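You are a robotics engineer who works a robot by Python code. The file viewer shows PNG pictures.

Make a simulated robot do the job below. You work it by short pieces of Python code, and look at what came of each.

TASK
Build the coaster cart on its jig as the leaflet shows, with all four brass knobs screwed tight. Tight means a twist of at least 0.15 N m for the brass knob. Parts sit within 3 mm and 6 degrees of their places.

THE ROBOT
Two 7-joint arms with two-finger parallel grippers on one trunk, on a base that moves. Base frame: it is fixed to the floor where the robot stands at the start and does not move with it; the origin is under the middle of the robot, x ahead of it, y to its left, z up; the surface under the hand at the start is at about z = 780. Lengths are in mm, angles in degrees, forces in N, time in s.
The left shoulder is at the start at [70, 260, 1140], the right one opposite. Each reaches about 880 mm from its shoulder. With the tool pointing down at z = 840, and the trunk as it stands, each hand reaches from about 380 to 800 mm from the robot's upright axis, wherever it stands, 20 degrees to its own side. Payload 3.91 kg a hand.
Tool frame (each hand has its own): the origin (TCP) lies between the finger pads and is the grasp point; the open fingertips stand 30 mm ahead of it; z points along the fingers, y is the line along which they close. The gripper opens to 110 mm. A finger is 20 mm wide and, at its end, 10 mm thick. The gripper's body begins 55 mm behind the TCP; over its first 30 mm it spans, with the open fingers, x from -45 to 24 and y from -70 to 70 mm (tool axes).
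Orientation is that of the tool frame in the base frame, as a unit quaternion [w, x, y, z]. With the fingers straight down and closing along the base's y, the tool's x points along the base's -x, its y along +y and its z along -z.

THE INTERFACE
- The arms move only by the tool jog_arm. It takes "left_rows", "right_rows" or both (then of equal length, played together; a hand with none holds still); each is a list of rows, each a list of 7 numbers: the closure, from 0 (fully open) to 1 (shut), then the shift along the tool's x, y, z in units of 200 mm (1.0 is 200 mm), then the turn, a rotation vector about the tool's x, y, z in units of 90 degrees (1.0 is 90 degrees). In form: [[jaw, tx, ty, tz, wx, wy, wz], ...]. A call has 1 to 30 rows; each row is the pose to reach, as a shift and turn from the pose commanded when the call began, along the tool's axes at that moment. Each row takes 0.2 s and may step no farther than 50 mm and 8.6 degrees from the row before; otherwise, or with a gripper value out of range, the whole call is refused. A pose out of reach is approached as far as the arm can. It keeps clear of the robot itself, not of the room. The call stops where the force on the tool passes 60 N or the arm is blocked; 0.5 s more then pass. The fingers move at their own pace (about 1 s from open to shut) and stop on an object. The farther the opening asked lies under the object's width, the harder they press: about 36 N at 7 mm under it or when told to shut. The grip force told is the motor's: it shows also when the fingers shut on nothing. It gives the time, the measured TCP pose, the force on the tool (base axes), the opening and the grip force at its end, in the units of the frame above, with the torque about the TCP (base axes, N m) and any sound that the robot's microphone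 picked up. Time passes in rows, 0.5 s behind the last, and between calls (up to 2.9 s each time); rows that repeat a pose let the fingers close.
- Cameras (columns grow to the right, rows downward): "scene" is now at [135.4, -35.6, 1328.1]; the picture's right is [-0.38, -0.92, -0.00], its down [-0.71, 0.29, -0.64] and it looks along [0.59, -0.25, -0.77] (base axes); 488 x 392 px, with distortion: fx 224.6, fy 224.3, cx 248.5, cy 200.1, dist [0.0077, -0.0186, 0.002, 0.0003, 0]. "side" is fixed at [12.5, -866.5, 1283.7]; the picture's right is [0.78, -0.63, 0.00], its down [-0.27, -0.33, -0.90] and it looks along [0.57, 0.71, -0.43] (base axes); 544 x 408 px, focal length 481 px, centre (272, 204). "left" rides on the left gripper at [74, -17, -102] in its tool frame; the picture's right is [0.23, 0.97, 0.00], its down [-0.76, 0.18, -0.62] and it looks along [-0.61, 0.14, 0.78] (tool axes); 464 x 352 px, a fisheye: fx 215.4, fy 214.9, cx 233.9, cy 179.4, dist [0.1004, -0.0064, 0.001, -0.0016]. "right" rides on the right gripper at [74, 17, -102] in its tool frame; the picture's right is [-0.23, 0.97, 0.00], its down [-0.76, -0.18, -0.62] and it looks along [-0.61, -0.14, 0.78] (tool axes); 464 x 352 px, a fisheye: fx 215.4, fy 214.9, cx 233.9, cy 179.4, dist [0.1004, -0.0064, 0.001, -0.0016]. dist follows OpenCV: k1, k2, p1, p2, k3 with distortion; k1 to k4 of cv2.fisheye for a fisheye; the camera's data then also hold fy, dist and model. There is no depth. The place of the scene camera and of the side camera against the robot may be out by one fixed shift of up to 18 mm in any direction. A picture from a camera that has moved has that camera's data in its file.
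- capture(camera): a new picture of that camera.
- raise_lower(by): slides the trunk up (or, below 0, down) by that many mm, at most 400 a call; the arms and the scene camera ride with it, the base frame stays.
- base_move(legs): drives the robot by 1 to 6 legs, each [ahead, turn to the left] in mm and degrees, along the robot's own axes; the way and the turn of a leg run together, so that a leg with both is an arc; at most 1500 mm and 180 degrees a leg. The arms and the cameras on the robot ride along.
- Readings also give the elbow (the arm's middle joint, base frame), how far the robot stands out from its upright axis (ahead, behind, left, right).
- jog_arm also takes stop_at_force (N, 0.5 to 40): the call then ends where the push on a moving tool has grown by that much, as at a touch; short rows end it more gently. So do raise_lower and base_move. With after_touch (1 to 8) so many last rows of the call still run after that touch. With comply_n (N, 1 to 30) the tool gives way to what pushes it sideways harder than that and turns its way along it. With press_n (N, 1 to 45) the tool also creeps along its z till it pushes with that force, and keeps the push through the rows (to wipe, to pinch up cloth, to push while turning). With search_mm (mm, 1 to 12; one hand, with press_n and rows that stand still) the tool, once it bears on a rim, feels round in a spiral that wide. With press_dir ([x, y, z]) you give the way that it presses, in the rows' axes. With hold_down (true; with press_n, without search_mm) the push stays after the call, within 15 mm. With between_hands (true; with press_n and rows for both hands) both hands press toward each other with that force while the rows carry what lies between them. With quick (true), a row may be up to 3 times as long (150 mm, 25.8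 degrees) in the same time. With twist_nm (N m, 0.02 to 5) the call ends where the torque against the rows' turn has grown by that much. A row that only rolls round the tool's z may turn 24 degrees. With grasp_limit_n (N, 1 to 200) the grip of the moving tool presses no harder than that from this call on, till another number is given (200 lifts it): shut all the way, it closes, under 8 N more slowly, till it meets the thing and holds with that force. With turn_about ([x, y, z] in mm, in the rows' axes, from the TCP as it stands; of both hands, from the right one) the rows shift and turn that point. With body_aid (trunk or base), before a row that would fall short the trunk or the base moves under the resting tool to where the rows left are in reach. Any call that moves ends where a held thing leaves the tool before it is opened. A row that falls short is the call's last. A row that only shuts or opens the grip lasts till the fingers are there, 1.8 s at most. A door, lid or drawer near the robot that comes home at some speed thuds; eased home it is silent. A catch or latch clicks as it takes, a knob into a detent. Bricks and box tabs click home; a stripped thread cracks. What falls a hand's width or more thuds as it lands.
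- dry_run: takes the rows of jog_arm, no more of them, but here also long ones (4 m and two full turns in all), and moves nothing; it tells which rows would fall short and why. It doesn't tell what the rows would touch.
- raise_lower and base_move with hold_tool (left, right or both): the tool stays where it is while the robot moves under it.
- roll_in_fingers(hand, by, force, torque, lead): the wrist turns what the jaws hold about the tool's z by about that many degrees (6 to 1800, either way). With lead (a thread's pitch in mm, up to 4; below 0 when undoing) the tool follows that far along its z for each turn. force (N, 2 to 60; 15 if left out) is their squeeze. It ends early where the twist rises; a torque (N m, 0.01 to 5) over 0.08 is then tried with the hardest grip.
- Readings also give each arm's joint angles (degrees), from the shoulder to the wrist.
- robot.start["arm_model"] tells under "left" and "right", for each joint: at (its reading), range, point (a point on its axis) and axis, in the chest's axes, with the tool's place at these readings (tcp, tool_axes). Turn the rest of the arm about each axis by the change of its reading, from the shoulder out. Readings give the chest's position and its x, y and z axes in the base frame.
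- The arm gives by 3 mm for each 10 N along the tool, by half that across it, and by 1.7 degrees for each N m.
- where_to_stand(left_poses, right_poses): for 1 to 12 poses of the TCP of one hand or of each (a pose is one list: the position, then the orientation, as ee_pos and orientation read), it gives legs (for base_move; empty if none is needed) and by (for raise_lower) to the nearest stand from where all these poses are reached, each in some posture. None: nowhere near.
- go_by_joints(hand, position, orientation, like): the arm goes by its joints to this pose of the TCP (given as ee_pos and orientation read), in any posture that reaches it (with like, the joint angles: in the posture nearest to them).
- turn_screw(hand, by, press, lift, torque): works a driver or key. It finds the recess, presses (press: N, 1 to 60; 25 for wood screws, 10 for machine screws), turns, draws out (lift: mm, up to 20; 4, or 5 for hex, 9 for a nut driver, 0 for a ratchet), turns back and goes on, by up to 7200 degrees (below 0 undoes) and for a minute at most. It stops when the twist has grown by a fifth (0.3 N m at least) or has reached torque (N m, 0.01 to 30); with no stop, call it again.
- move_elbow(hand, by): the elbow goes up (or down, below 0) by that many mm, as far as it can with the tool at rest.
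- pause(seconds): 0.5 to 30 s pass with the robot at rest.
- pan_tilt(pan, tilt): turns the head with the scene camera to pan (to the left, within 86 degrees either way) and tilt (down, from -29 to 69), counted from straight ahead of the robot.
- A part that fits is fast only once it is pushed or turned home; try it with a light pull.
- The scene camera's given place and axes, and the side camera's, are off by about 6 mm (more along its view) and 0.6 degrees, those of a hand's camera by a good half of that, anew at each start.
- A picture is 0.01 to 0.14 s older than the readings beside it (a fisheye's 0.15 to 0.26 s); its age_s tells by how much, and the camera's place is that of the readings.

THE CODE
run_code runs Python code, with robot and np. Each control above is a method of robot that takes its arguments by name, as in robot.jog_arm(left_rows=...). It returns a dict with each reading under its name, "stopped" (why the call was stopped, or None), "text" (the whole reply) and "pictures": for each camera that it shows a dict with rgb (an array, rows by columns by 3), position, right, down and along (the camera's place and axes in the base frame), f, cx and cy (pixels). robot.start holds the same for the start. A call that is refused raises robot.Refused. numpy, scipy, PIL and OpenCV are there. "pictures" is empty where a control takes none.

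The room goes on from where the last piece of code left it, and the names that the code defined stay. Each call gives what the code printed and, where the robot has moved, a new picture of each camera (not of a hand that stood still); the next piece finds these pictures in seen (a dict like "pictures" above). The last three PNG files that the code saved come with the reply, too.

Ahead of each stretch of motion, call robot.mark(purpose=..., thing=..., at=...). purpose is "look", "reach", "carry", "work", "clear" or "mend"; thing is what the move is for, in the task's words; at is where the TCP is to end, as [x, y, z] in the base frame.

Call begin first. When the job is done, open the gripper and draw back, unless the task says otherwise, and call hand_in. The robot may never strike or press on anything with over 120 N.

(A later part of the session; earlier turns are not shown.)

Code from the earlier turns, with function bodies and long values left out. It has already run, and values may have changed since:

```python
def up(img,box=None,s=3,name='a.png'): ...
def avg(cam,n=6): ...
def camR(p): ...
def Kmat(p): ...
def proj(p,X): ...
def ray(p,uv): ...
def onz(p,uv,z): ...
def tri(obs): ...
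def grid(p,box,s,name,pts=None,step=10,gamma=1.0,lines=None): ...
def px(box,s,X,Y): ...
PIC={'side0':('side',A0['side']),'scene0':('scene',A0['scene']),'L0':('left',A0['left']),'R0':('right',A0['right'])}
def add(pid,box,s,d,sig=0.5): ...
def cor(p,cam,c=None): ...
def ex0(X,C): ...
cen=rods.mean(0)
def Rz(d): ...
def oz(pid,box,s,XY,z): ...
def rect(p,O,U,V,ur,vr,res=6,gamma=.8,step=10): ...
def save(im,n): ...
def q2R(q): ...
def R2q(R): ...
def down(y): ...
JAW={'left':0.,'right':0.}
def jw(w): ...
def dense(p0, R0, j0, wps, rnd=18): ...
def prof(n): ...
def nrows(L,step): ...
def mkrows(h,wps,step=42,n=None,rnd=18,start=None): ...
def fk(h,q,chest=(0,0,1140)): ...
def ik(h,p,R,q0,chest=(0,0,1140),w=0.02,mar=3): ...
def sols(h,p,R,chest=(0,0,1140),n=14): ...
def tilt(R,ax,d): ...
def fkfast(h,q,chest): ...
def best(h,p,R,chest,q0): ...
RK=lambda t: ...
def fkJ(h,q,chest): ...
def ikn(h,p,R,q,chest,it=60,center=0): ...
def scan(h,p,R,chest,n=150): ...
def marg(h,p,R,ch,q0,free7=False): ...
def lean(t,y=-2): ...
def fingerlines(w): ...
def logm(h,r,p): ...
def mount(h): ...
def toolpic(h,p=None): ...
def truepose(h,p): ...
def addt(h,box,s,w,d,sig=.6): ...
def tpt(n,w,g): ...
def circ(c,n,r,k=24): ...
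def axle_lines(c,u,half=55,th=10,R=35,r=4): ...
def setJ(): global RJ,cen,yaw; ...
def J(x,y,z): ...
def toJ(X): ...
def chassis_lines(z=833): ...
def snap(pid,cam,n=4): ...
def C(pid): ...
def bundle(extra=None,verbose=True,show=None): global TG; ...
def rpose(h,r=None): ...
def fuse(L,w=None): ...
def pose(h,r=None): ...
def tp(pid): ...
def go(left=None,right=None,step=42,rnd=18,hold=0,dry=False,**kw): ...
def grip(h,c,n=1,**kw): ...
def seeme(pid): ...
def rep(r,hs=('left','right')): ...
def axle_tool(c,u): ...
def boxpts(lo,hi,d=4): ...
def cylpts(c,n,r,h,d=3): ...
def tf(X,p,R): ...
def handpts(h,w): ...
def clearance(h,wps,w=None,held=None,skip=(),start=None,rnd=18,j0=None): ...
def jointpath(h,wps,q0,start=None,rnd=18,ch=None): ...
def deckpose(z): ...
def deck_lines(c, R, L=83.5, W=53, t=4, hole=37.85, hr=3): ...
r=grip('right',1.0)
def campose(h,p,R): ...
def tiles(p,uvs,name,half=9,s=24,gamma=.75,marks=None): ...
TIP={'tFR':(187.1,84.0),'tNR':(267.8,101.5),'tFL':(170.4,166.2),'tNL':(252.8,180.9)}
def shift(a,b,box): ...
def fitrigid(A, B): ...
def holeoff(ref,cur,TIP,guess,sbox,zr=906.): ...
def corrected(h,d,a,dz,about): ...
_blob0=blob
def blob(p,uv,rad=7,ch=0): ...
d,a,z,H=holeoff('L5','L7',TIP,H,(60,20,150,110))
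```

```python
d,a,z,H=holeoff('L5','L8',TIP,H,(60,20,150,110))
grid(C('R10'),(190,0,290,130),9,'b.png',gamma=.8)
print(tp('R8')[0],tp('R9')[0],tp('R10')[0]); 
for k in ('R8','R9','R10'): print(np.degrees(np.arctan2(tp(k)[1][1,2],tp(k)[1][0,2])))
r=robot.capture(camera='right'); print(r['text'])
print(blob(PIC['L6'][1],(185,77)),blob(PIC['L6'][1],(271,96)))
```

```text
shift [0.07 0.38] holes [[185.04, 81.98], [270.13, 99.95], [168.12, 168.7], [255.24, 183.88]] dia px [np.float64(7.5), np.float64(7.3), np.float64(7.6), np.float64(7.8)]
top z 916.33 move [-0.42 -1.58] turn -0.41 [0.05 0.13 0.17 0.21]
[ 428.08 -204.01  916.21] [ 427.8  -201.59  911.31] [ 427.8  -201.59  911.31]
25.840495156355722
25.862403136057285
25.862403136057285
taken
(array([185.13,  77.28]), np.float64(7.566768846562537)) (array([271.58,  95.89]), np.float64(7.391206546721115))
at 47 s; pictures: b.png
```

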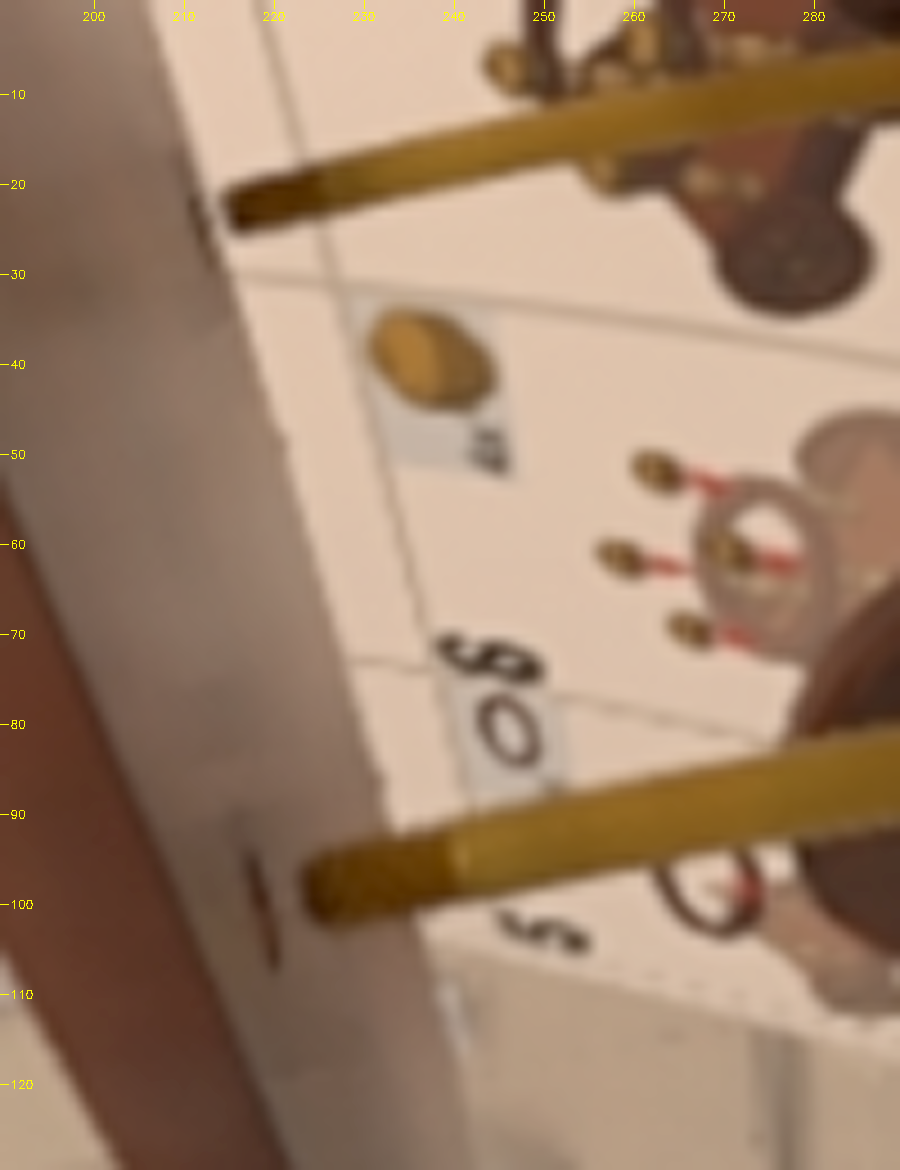

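```python
go(right=[corrected('right',d,a,-0.6,cen)],step=3)
snap('L9','left',10); snap('R11','right',6)
d,a,z,H=holeoff('L5','L9',TIP,H,(60,20,150,110))
print(tp('R11')[0],np.degrees(np.arctan2(tp('R11')[1][1,2],tp('R11')[1][0,2])))
tiles(C('L9'),H,'a.png',marks=[proj(C('L9'),circ(onz(C('L9'),v,z)[0],[0,0,1],3.0)) for v in H])
grid(C('R11'),(190,0,290,130),9,'b.png',gamma=.8)
```

```text
t 47.4 stopped: None
right [ 426.9 -201.8  911.5] x [0.424, -0.906, 0.003] z [0.906, 0.424, -0.003] F [-0.1, -0.1, -1.4] T [-0.04, 0.06, 0.02] w 7.4 g 36.4 q [27.7, 48.0, -105.4, 117.7, 70.1, -8.1, -62.4]
  > right joints allow a turn about the tool's z of: [230.0, -110.0]
shift [0.2  0.35] holes [[186.86, 82.32], [270.91, 100.92], [169.63, 168.13], [255.46, 183.64]] dia px [np.float64(7.4), np.float64(7.3), np.float64(7.8), np.float64(7.5)]
top z 914.23 move [ 0.54 -1.27] turn 0.03 [0.15 0.12 0.15 0.13]
[ 425.79 -203.69  912.36] 25.191782614178273
at 47 s; pictures: scene, side, a.png, b.png
```

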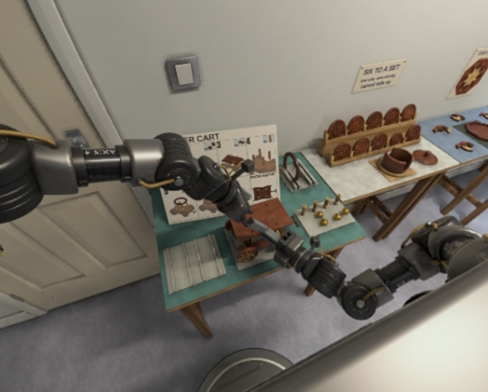

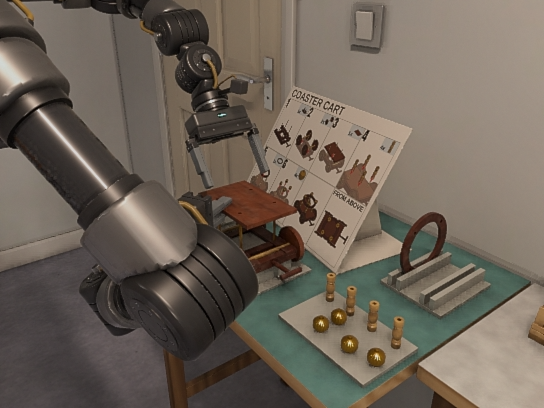

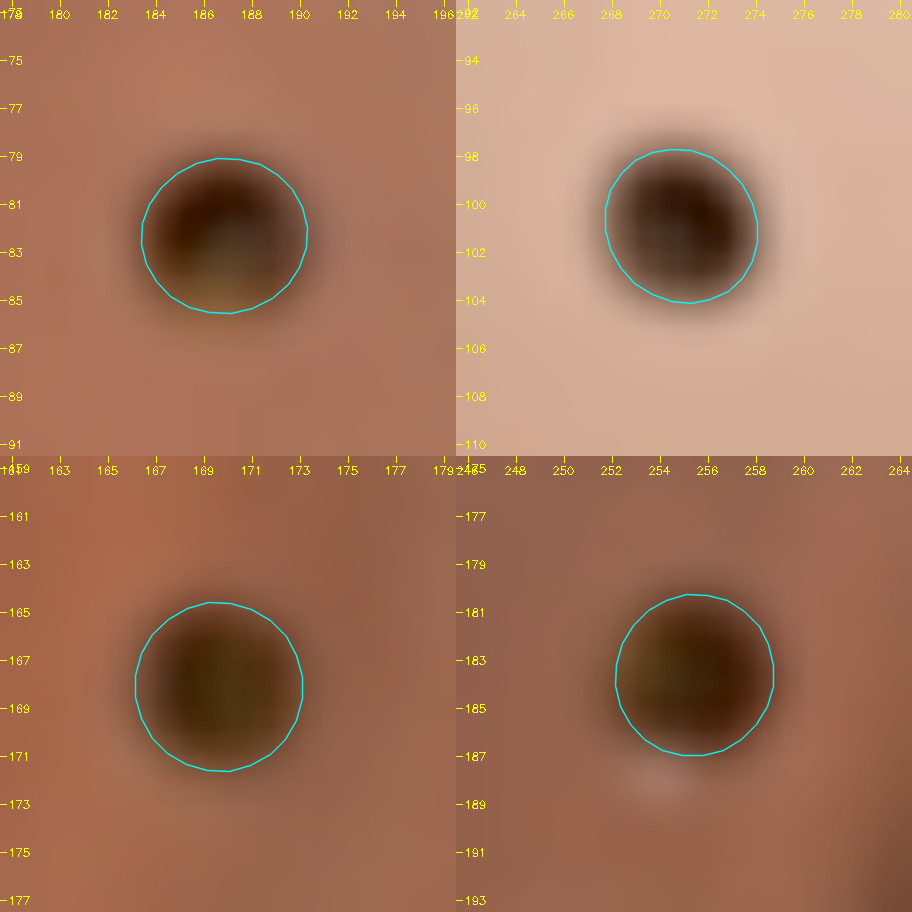

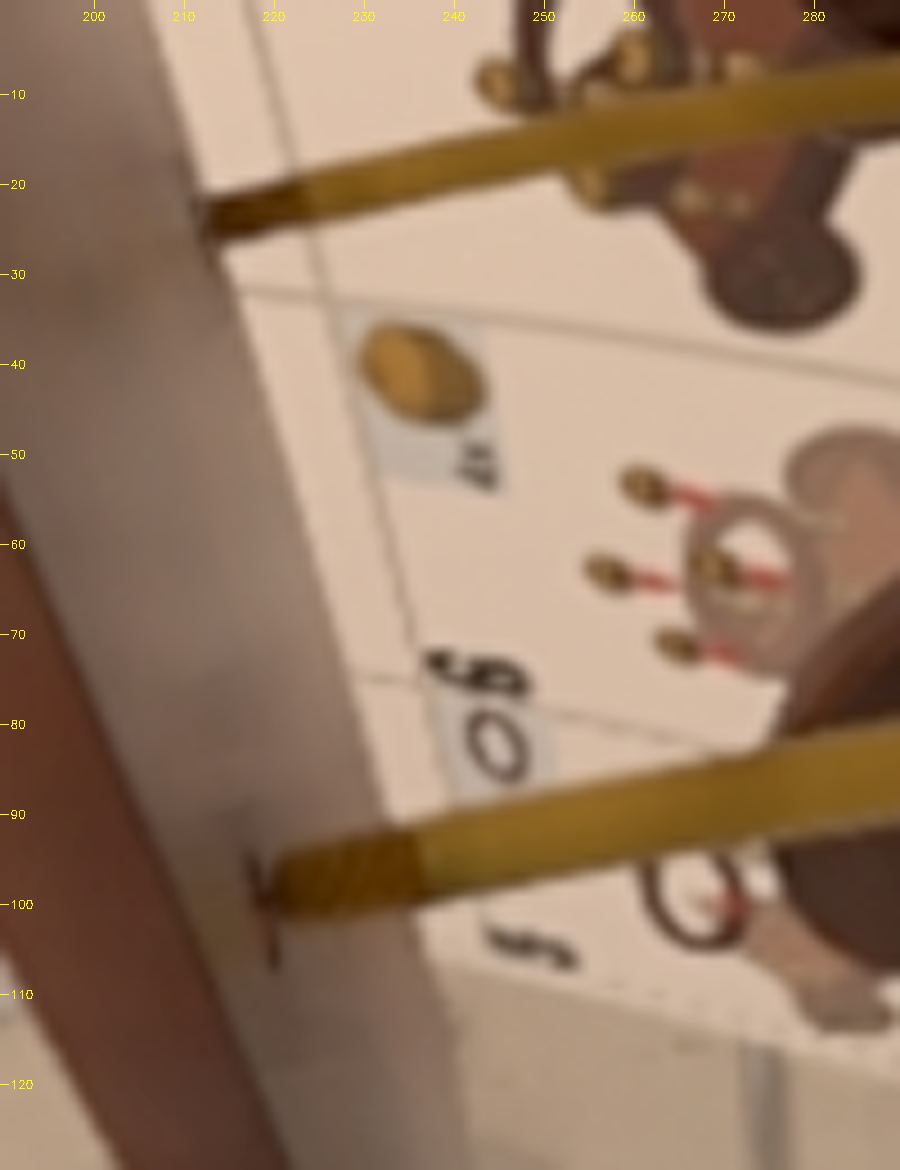

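```python
p,R=corrected('right',d,0,0.2,cen)
rows=mkrows('right',[(p,R)],n=2)
p0,R0=pose('right')
rows+= [rows[-1]]+[[1.0]+list(R0.T@(p-p0+[0,0,-k])/200)+[0,0,0] for k in (1.5,3,5,7,9,12)]
rows=[[float(x) for x in r_] for r_ in rows]
r=robot.jog_arm(right_rows=rows,stop_at_force=3); rep(r,['right'])
snap('L10','left',6); snap('R12','right',4)
grid(C('L10'),(130,20,330,220),5,'a.png',gamma=.75)
grid(C('R12'),(150,0,290,190),6,'b.png',gamma=.8)
```

```text
t 49.1 stopped: stopped in row 6 (right hand): the force on the tool changed by as much as was asked; the commanded pose now lies on the row's line, as far along as the tool got
right [ 427.4 -204.6  910.9] x [0.424, -0.906, 0.003] z [0.906, 0.424, -0.003] F [0.7, 0.1, -0.4] T [0.01, 0.04, 0.0] w 7.4 g 36.4 q [27.6, 48.2, -105.2, 117.5, 69.9, -7.9, -62.1]
  > right joints allow a turn about the tool's z of: [230.0, -110.0]
  > stopped in row 6 (right hand): the force on the tool changed by as much as was asked; the commanded pose now lies on the row's line, as far along as the tool got
at 49 s; pictures: scene, side, a.png, b.png
```

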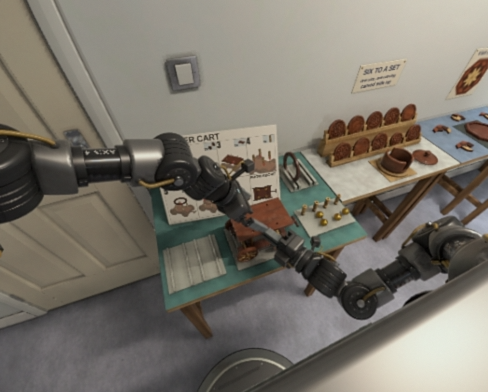

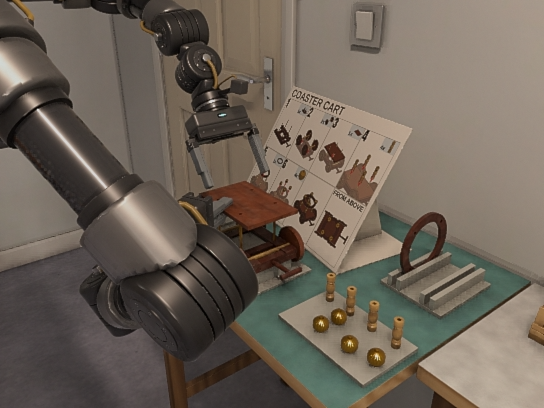

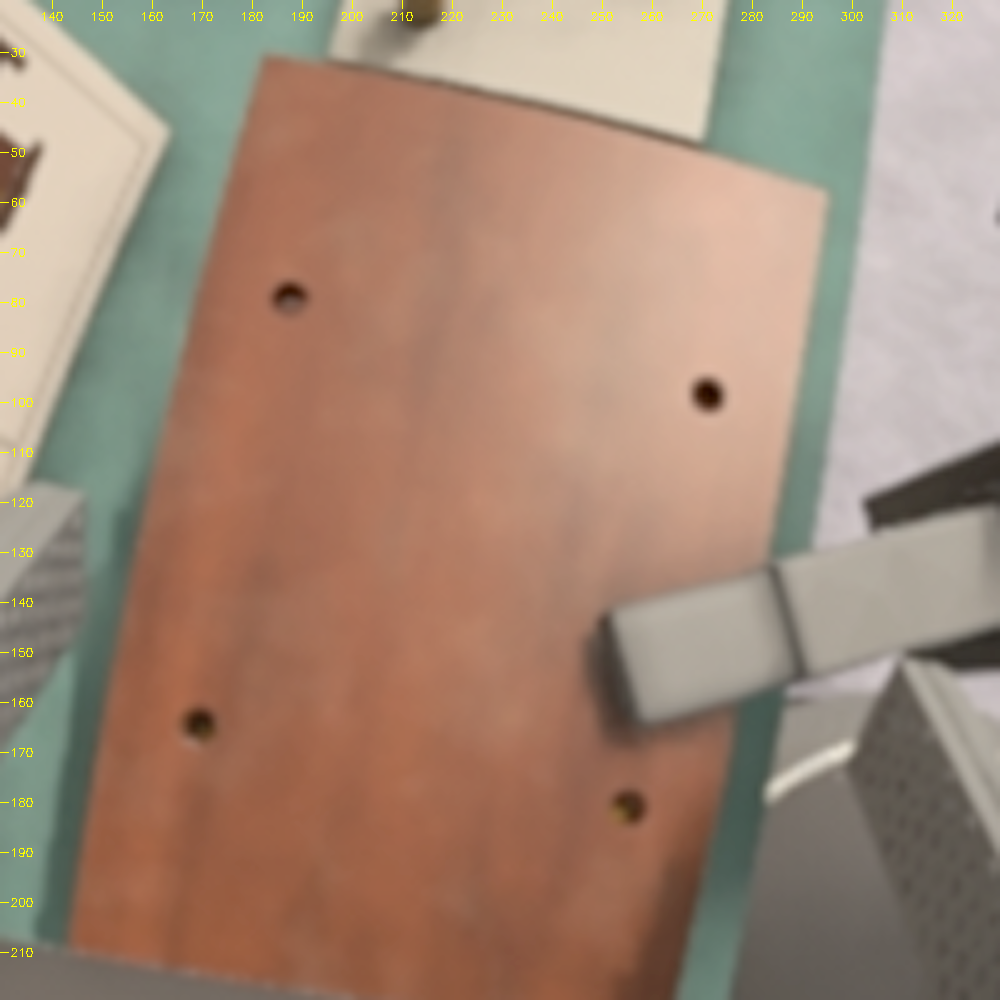

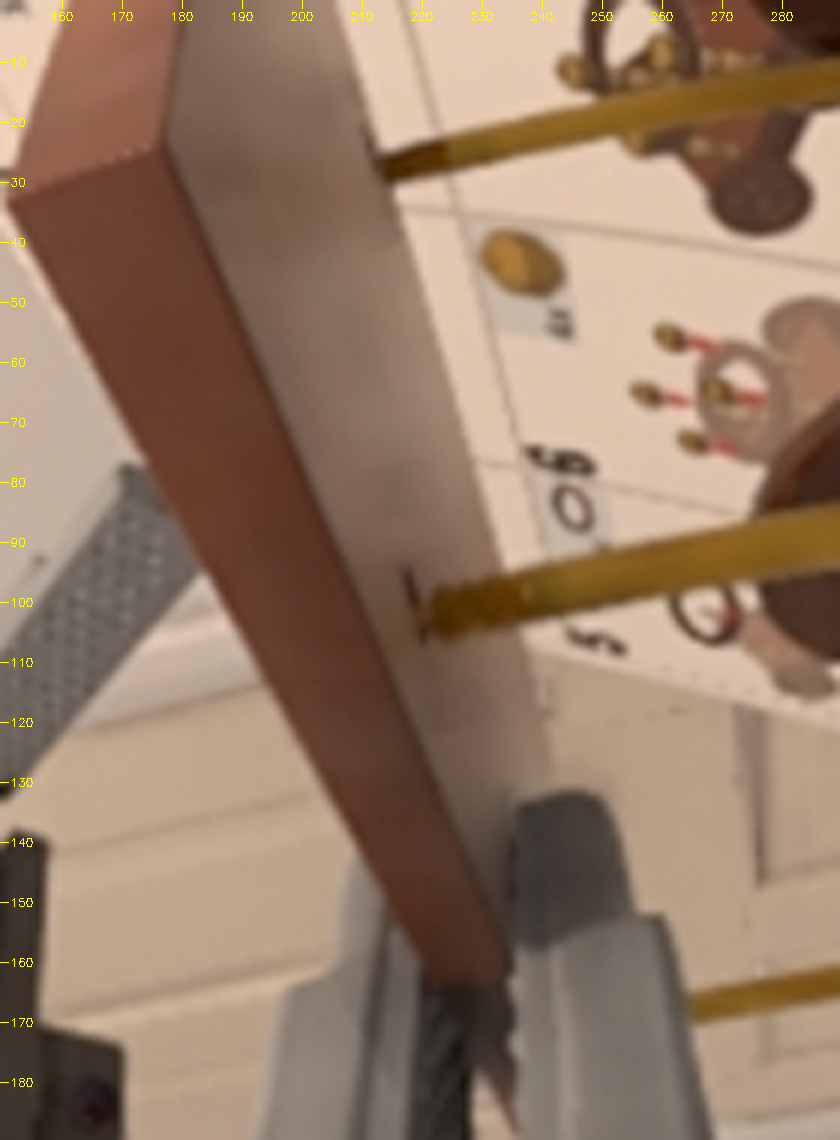

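```python
snap('L10','left',10)
d,a,z,H=holeoff('L5','L10',TIP,[(187.5,79),(271,98.5),(169.3,164.3),(255.3,181)],(60,20,150,110))
tiles(C('L10'),H,'a.png',marks=[proj(C('L10'),circ(onz(C('L10'),v,z)[0],[0,0,1],3.0)) for v in H])
```

```text
shift [0.2  0.25] holes [[187.44, 79.02], [271.13, 98.49], [169.48, 164.35], [255.64, 180.71]] dia px [np.float64(7.4), np.float64(7.2), np.float64(7.2), np.float64(7.2)]
top z 914.22 move [0.31 1.43] turn 0.41 [0.24 0.36 0.21 0.34]
at 49 s; pictures: a.png
```

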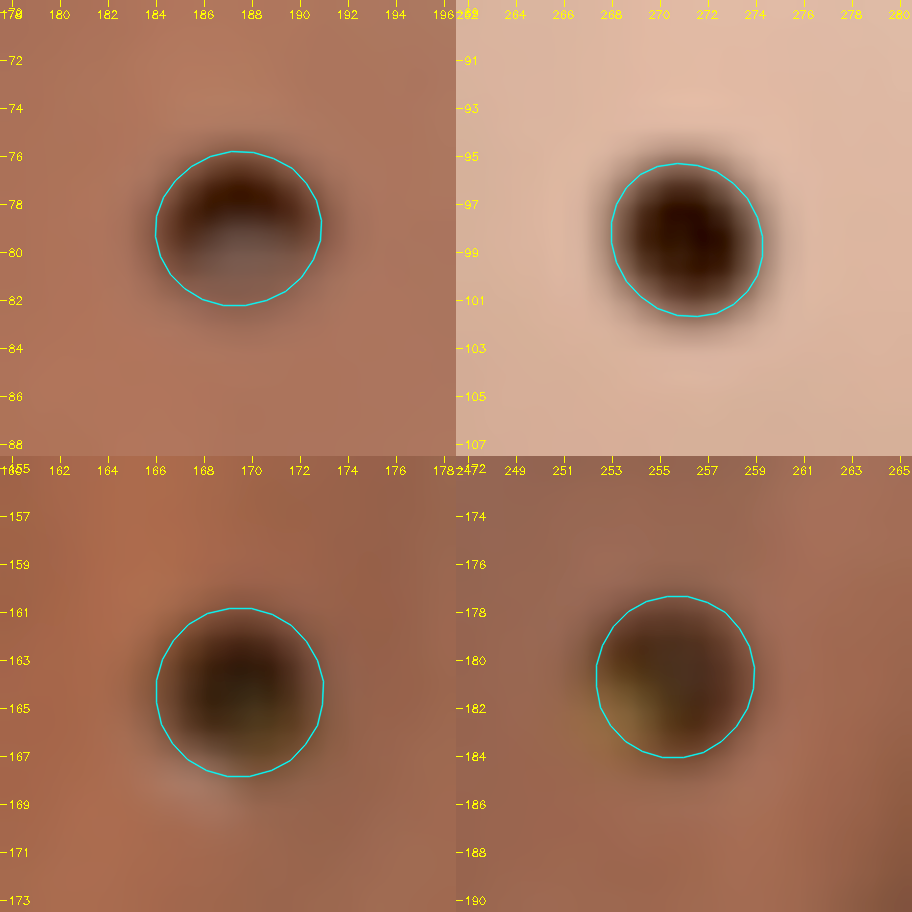

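```python
go(right=[corrected('right',d,a,0.3,cen)],step=1,hold=4)
snap('L11','left',10); snap('R13','right',4)
d,a,z,H=holeoff('L5','L11',TIP,H,(60,20,150,110))
tiles(C('L11'),H,'a.png',marks=[proj(C('L11'),circ(onz(C('L11'),v,z)[0],[0,0,1],3.0)) for v in H])
grid(C('R13'),(190,0,290,130),7,'b.png',gamma=.8)
```

```text
t 50.8 stopped: None
right [ 427.8 -202.2  911.7] x [0.43, -0.903, 0.003] z [0.903, 0.43, -0.002] F [0.5, -0.3, -1.5] T [-0.01, 0.04, -0.01] w 7.4 g 35.8 q [27.9, 48.2, -105.3, 117.3, 69.4, -7.7, -61.7]
  > right joints allow a turn about the tool's z of: [230.0, -110.0]
shift [0.16 0.39] holes [[185.78, 81.64], [269.83, 99.95], [168.68, 167.32], [254.7, 182.68]] dia px [np.float64(7.6), np.float64(7.2), np.float64(7.7), np.float64(7.8)]
top z 914.12 move [-0.4  -0.59] turn -0.13 [0.13 0.15 0.15 0.17]
at 51 s; pictures: scene, side, a.png, b.png
```

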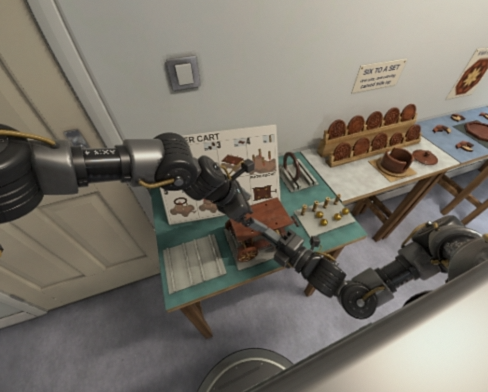

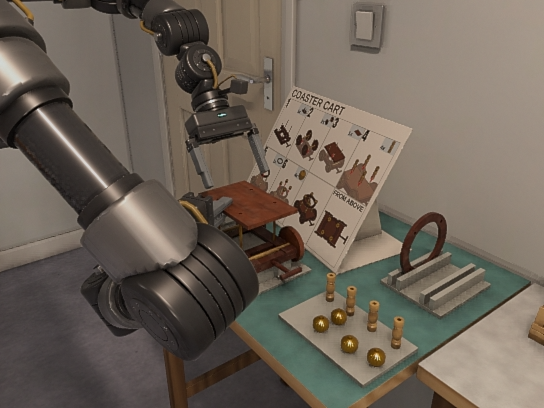

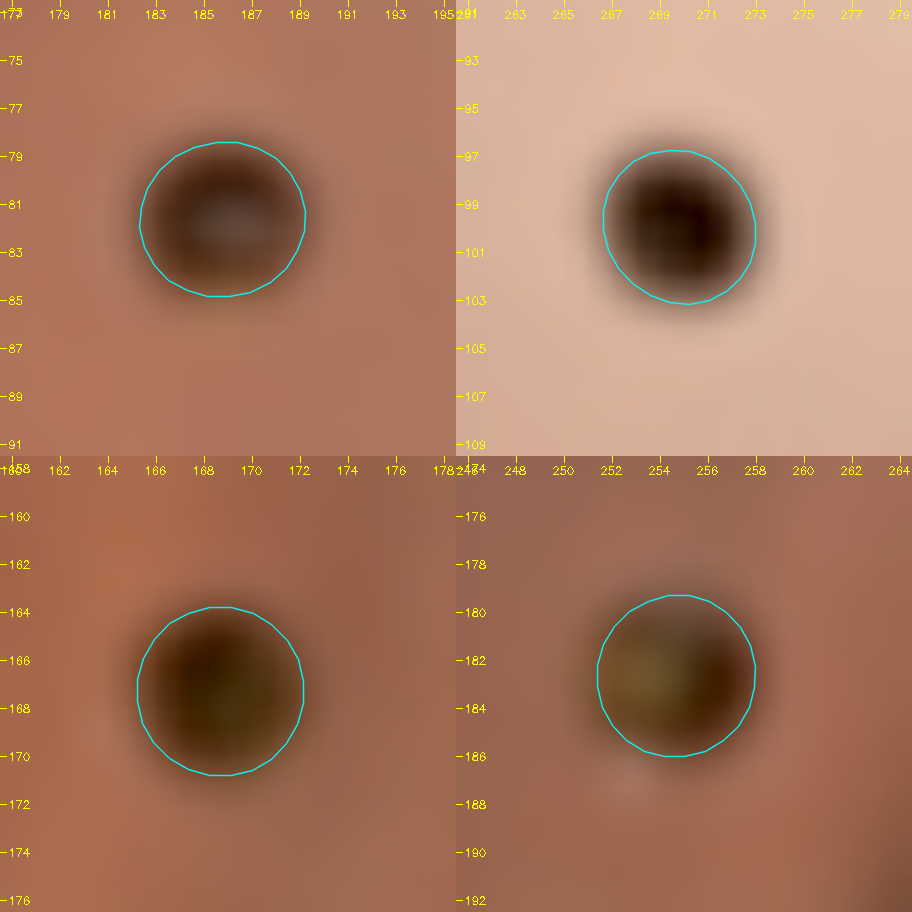

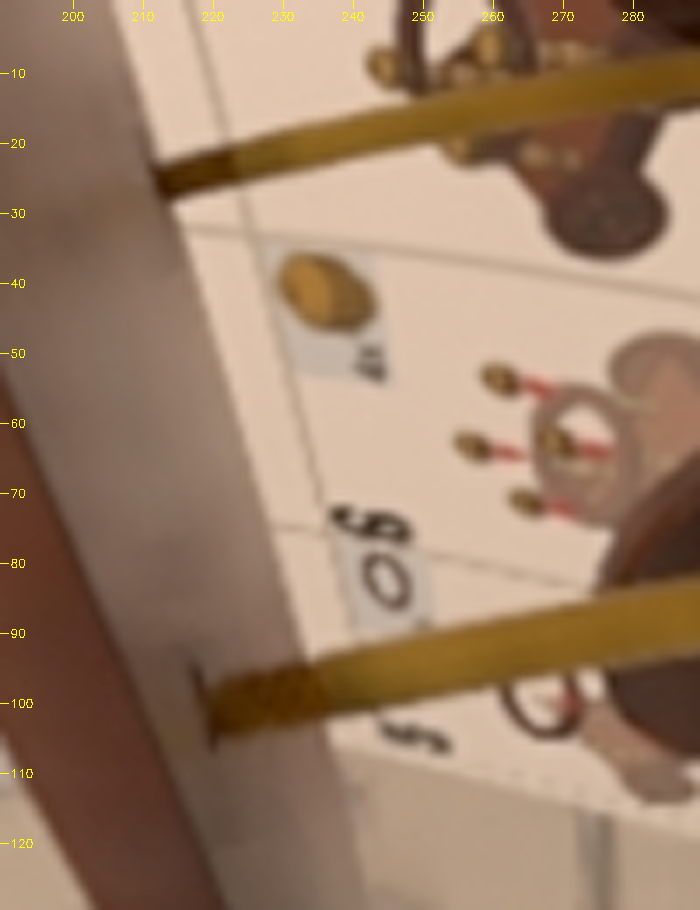

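```python
def feel(h,dzs,dxy=(0,0),f=3,**kw):
    p0,R0=pose(h); rows=[[float(JAW[h])]+[float(x) for x in R0.T@np.array([dxy[0],dxy[1],-k])/200]+[0.,0.,0.] for k in dzs]
    r=robot.jog_arm(**{h+'_rows':rows},stop_at_force=f,**kw); rep(r,[h]); return r
r=feel('right',[1.5,3,5,8,12,16],(-0.2,-0.2),4)
snap('L12','left',4); snap('R14','right',4)
grid(C('L12'),(130,20,330,220),5,'a.png',gamma=.75)
grid(C('R14'),(140,0,290,190),6,'b.png',gamma=.8)
```

```text
t 52.4 stopped: None
right [ 427.2 -203.3  893.9] x [0.43, -0.903, 0.003] z [0.903, 0.43, -0.002] F [-0.9, 0.7, -1.3] T [-0.04, 0.04, -0.06] w 7.4 g 36.6 q [26.7, 47.2, -105.0, 113.7, 69.5, -6.3, -59.8]
  > right joints allow a turn about the tool's z of: [230.0, -110.0]
at 52 s; pictures: scene, right, side, a.png, b.png
```

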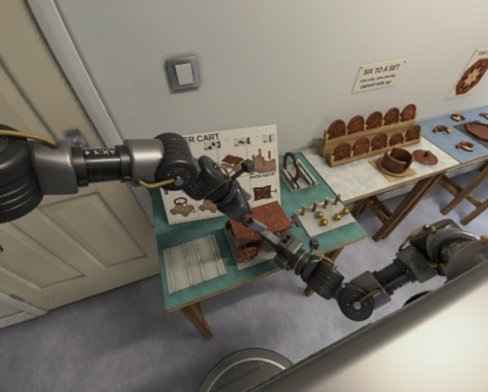

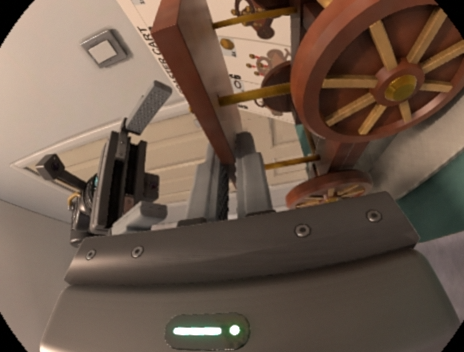

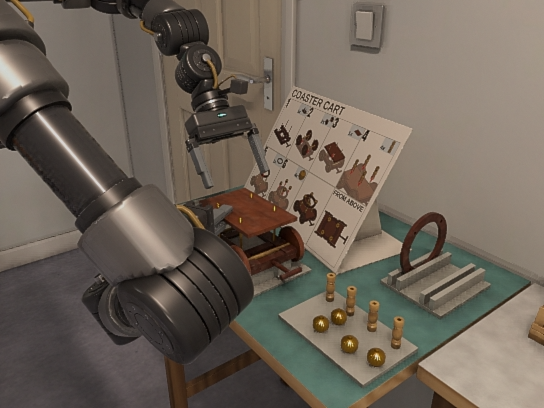

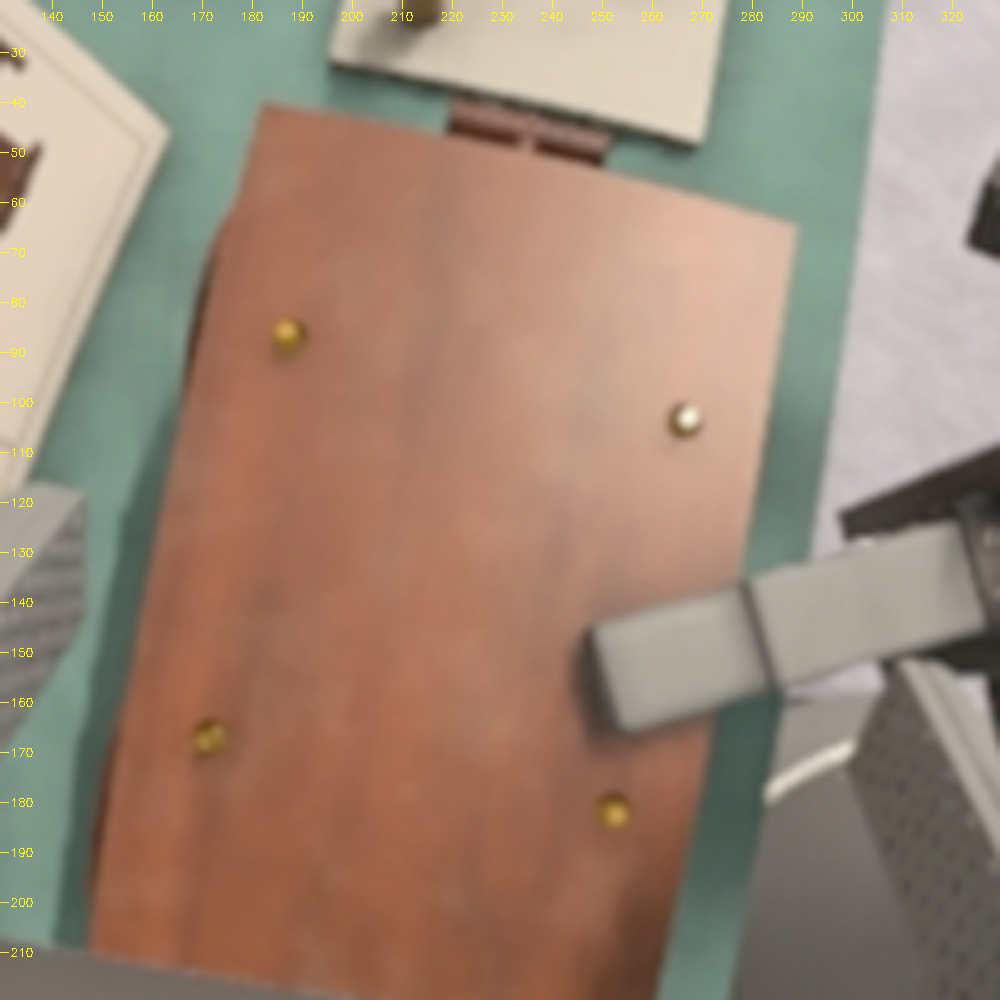

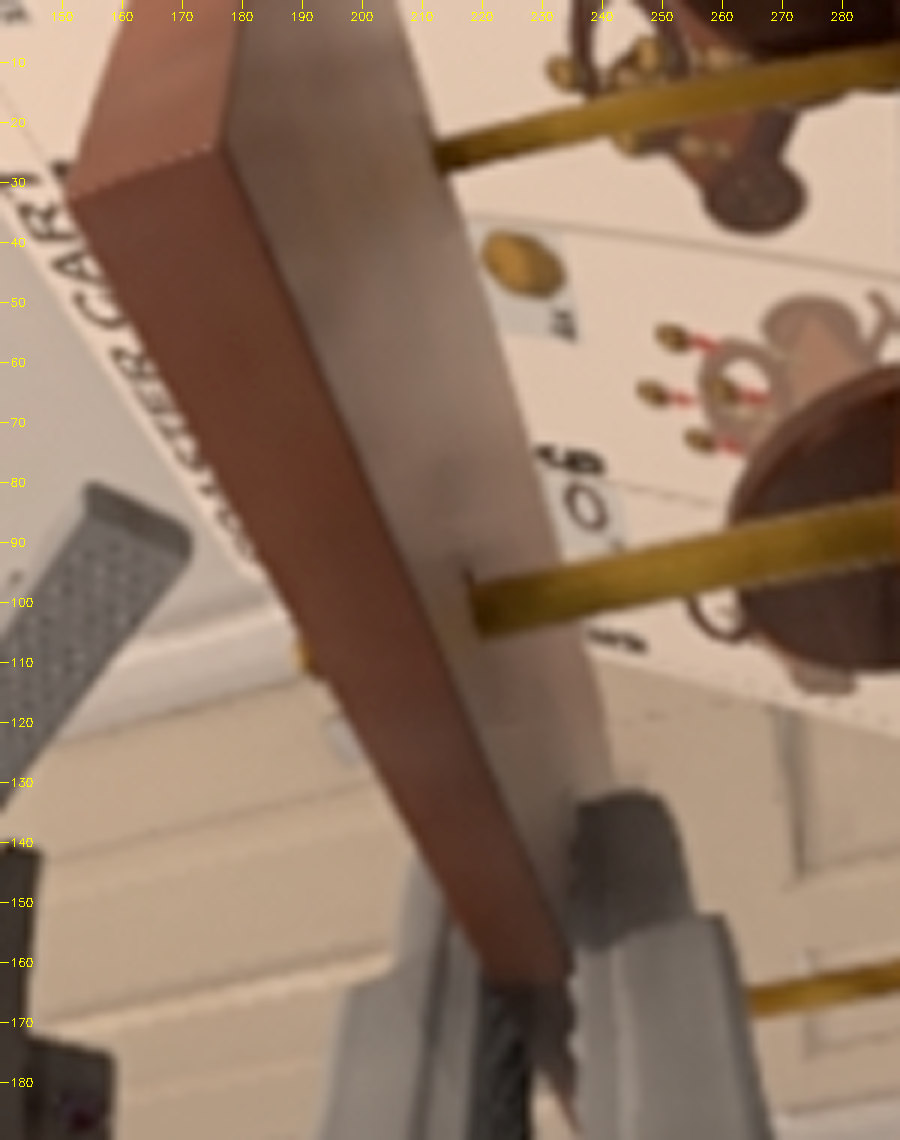

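```python
r=feel('right',[5,11,17,23,29,33,36],(-0.3,0.5),8)
snap('L13','left',4); snap('R15','right',4)
grid(C('L13'),(130,20,330,220),5,'a.png',gamma=.75)
grid(C('R15'),(140,0,360,230),5,'b.png',gamma=.7)
```

```text
t 54.3 stopped: None
right [ 427.2 -202.7  859.2] x [0.43, -0.903, 0.001] z [0.903, 0.43, 0.001] F [0.2, -0.2, -1.1] T [0.03, 0.05, 0.02] w 7.4 g 36.3 q [24.3, 44.5, -104.1, 105.6, 69.5, -3.4, -55.4]
  > right joints allow a turn about the tool's z of: [230.0, -120.0]
at 54 s; pictures: scene, right, side, a.png, b.png
```

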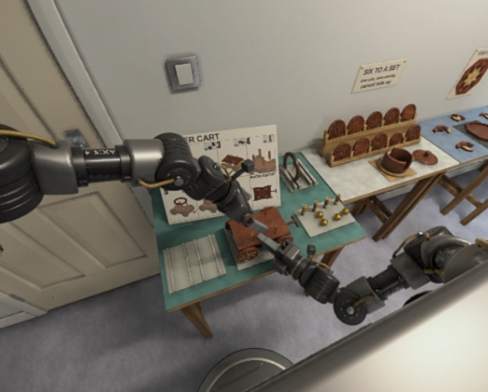

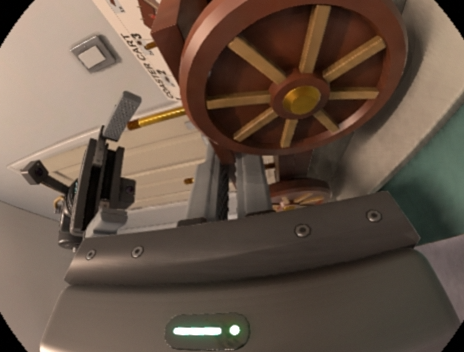

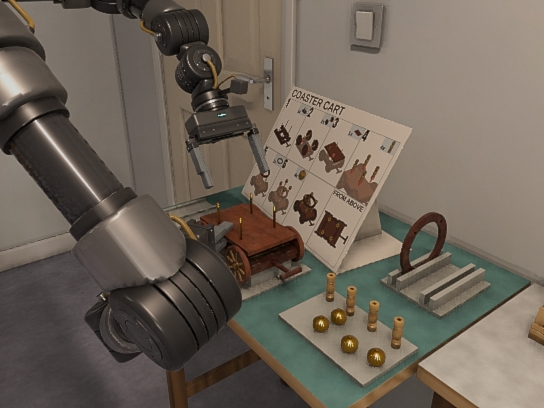

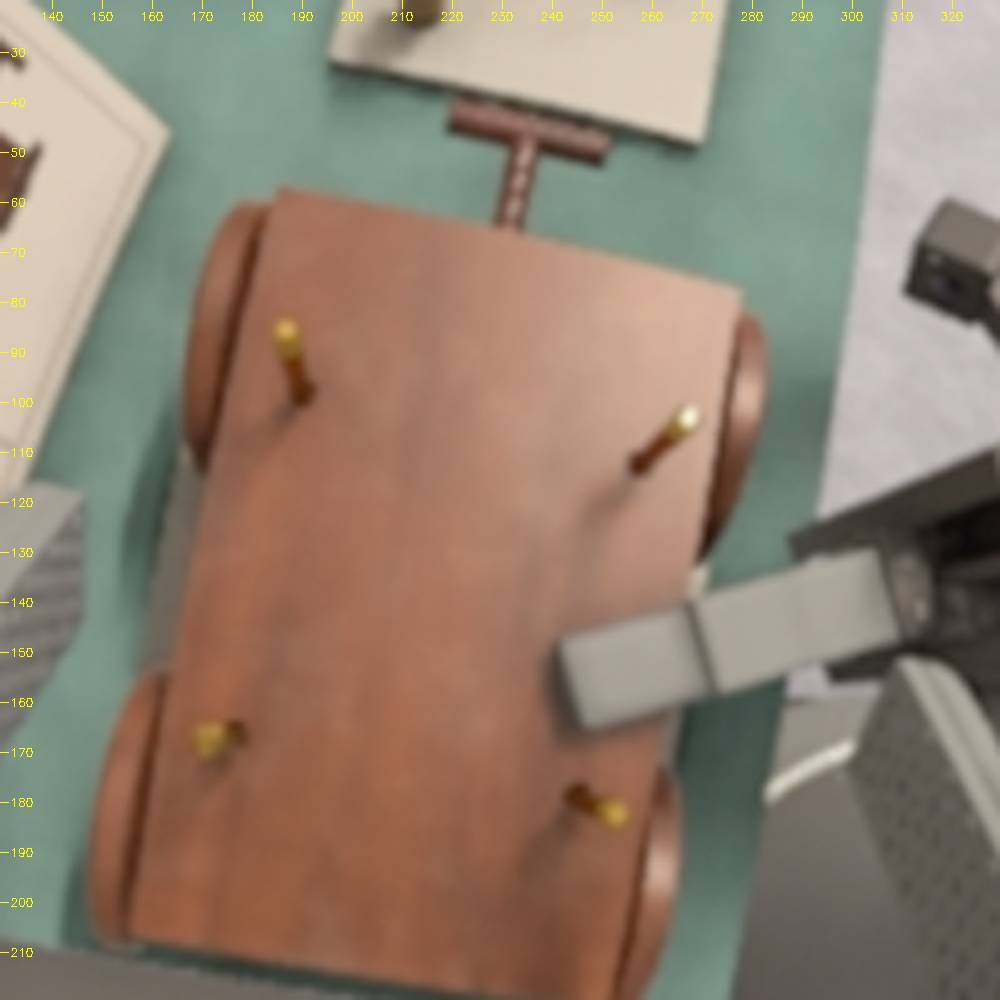

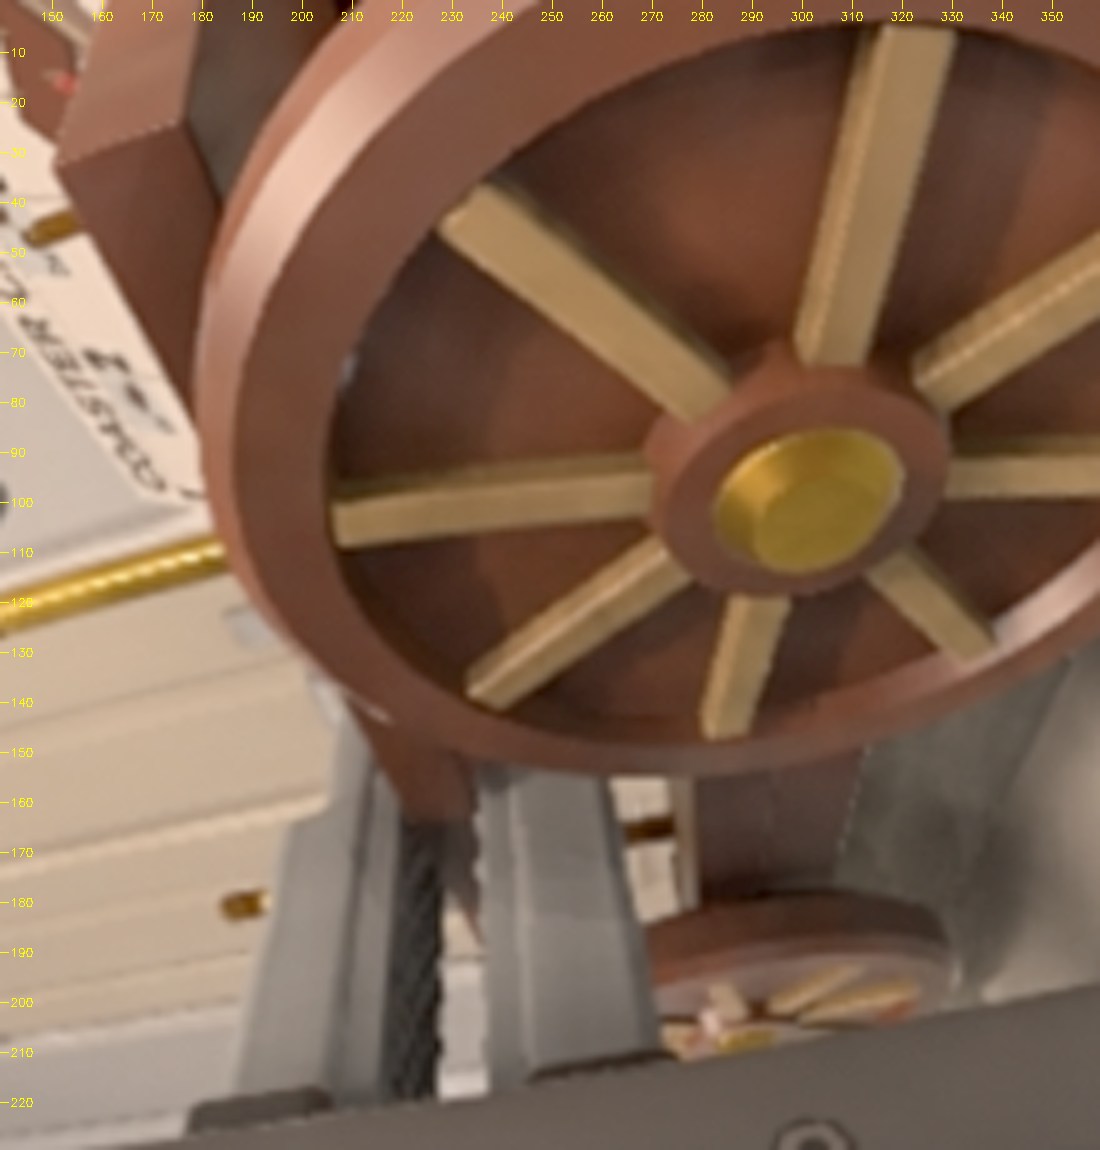

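```python
p,R=pose('right'); out=p-R[:,2]*52
robot.mark(purpose='clear',thing='deck',at=list(out))
grip('right',jw(18))
go(right=[(out,)],step=12)
snap('L14','left',8); snap('R16','right',4)
grid(C('L14'),(130,20,330,220),5,'a.png',gamma=.75)
grid(C('R16'),(140,0,400,230),5,'b.png',gamma=.7,lines=[tf([[-53,-84,s],[-53,84,s],[53,84,s],[53,-84,s],[-53,-84,s]],J(0,0,837.3),RJ) for s in (-4,4)])
```

```text
t 54.8 stopped: None
right [ 426.4 -202.6  857.9] x [0.433, -0.901, 0.003] z [0.901, 0.433, -0.003] F [1.3, 0.0, -1.8] T [0.02, 0.06, 0.02] w 18.9 g 1.2 q [24.2, 44.5, -104.1, 105.7, 69.5, -3.5, -55.4]
  > right joints allow a turn about the tool's z of: [230.0, -120.0]
t 56.6 stopped: None
right [ 381.3 -225.4  858.6] x [0.431, -0.902, 0.002] z [0.902, 0.431, -0.002] F [-0.4, 0.1, -0.1] T [0.03, 0.0, 0.01] w 18.5 g 0.0 q [15.3, 48.7, -99.2, 109.6, 69.1, 2.8, -58.9]
  > right joints allow a turn about the tool's z of: [230.0, -110.0]
at 57 s; pictures: scene, right, side, a.png, b.png
```

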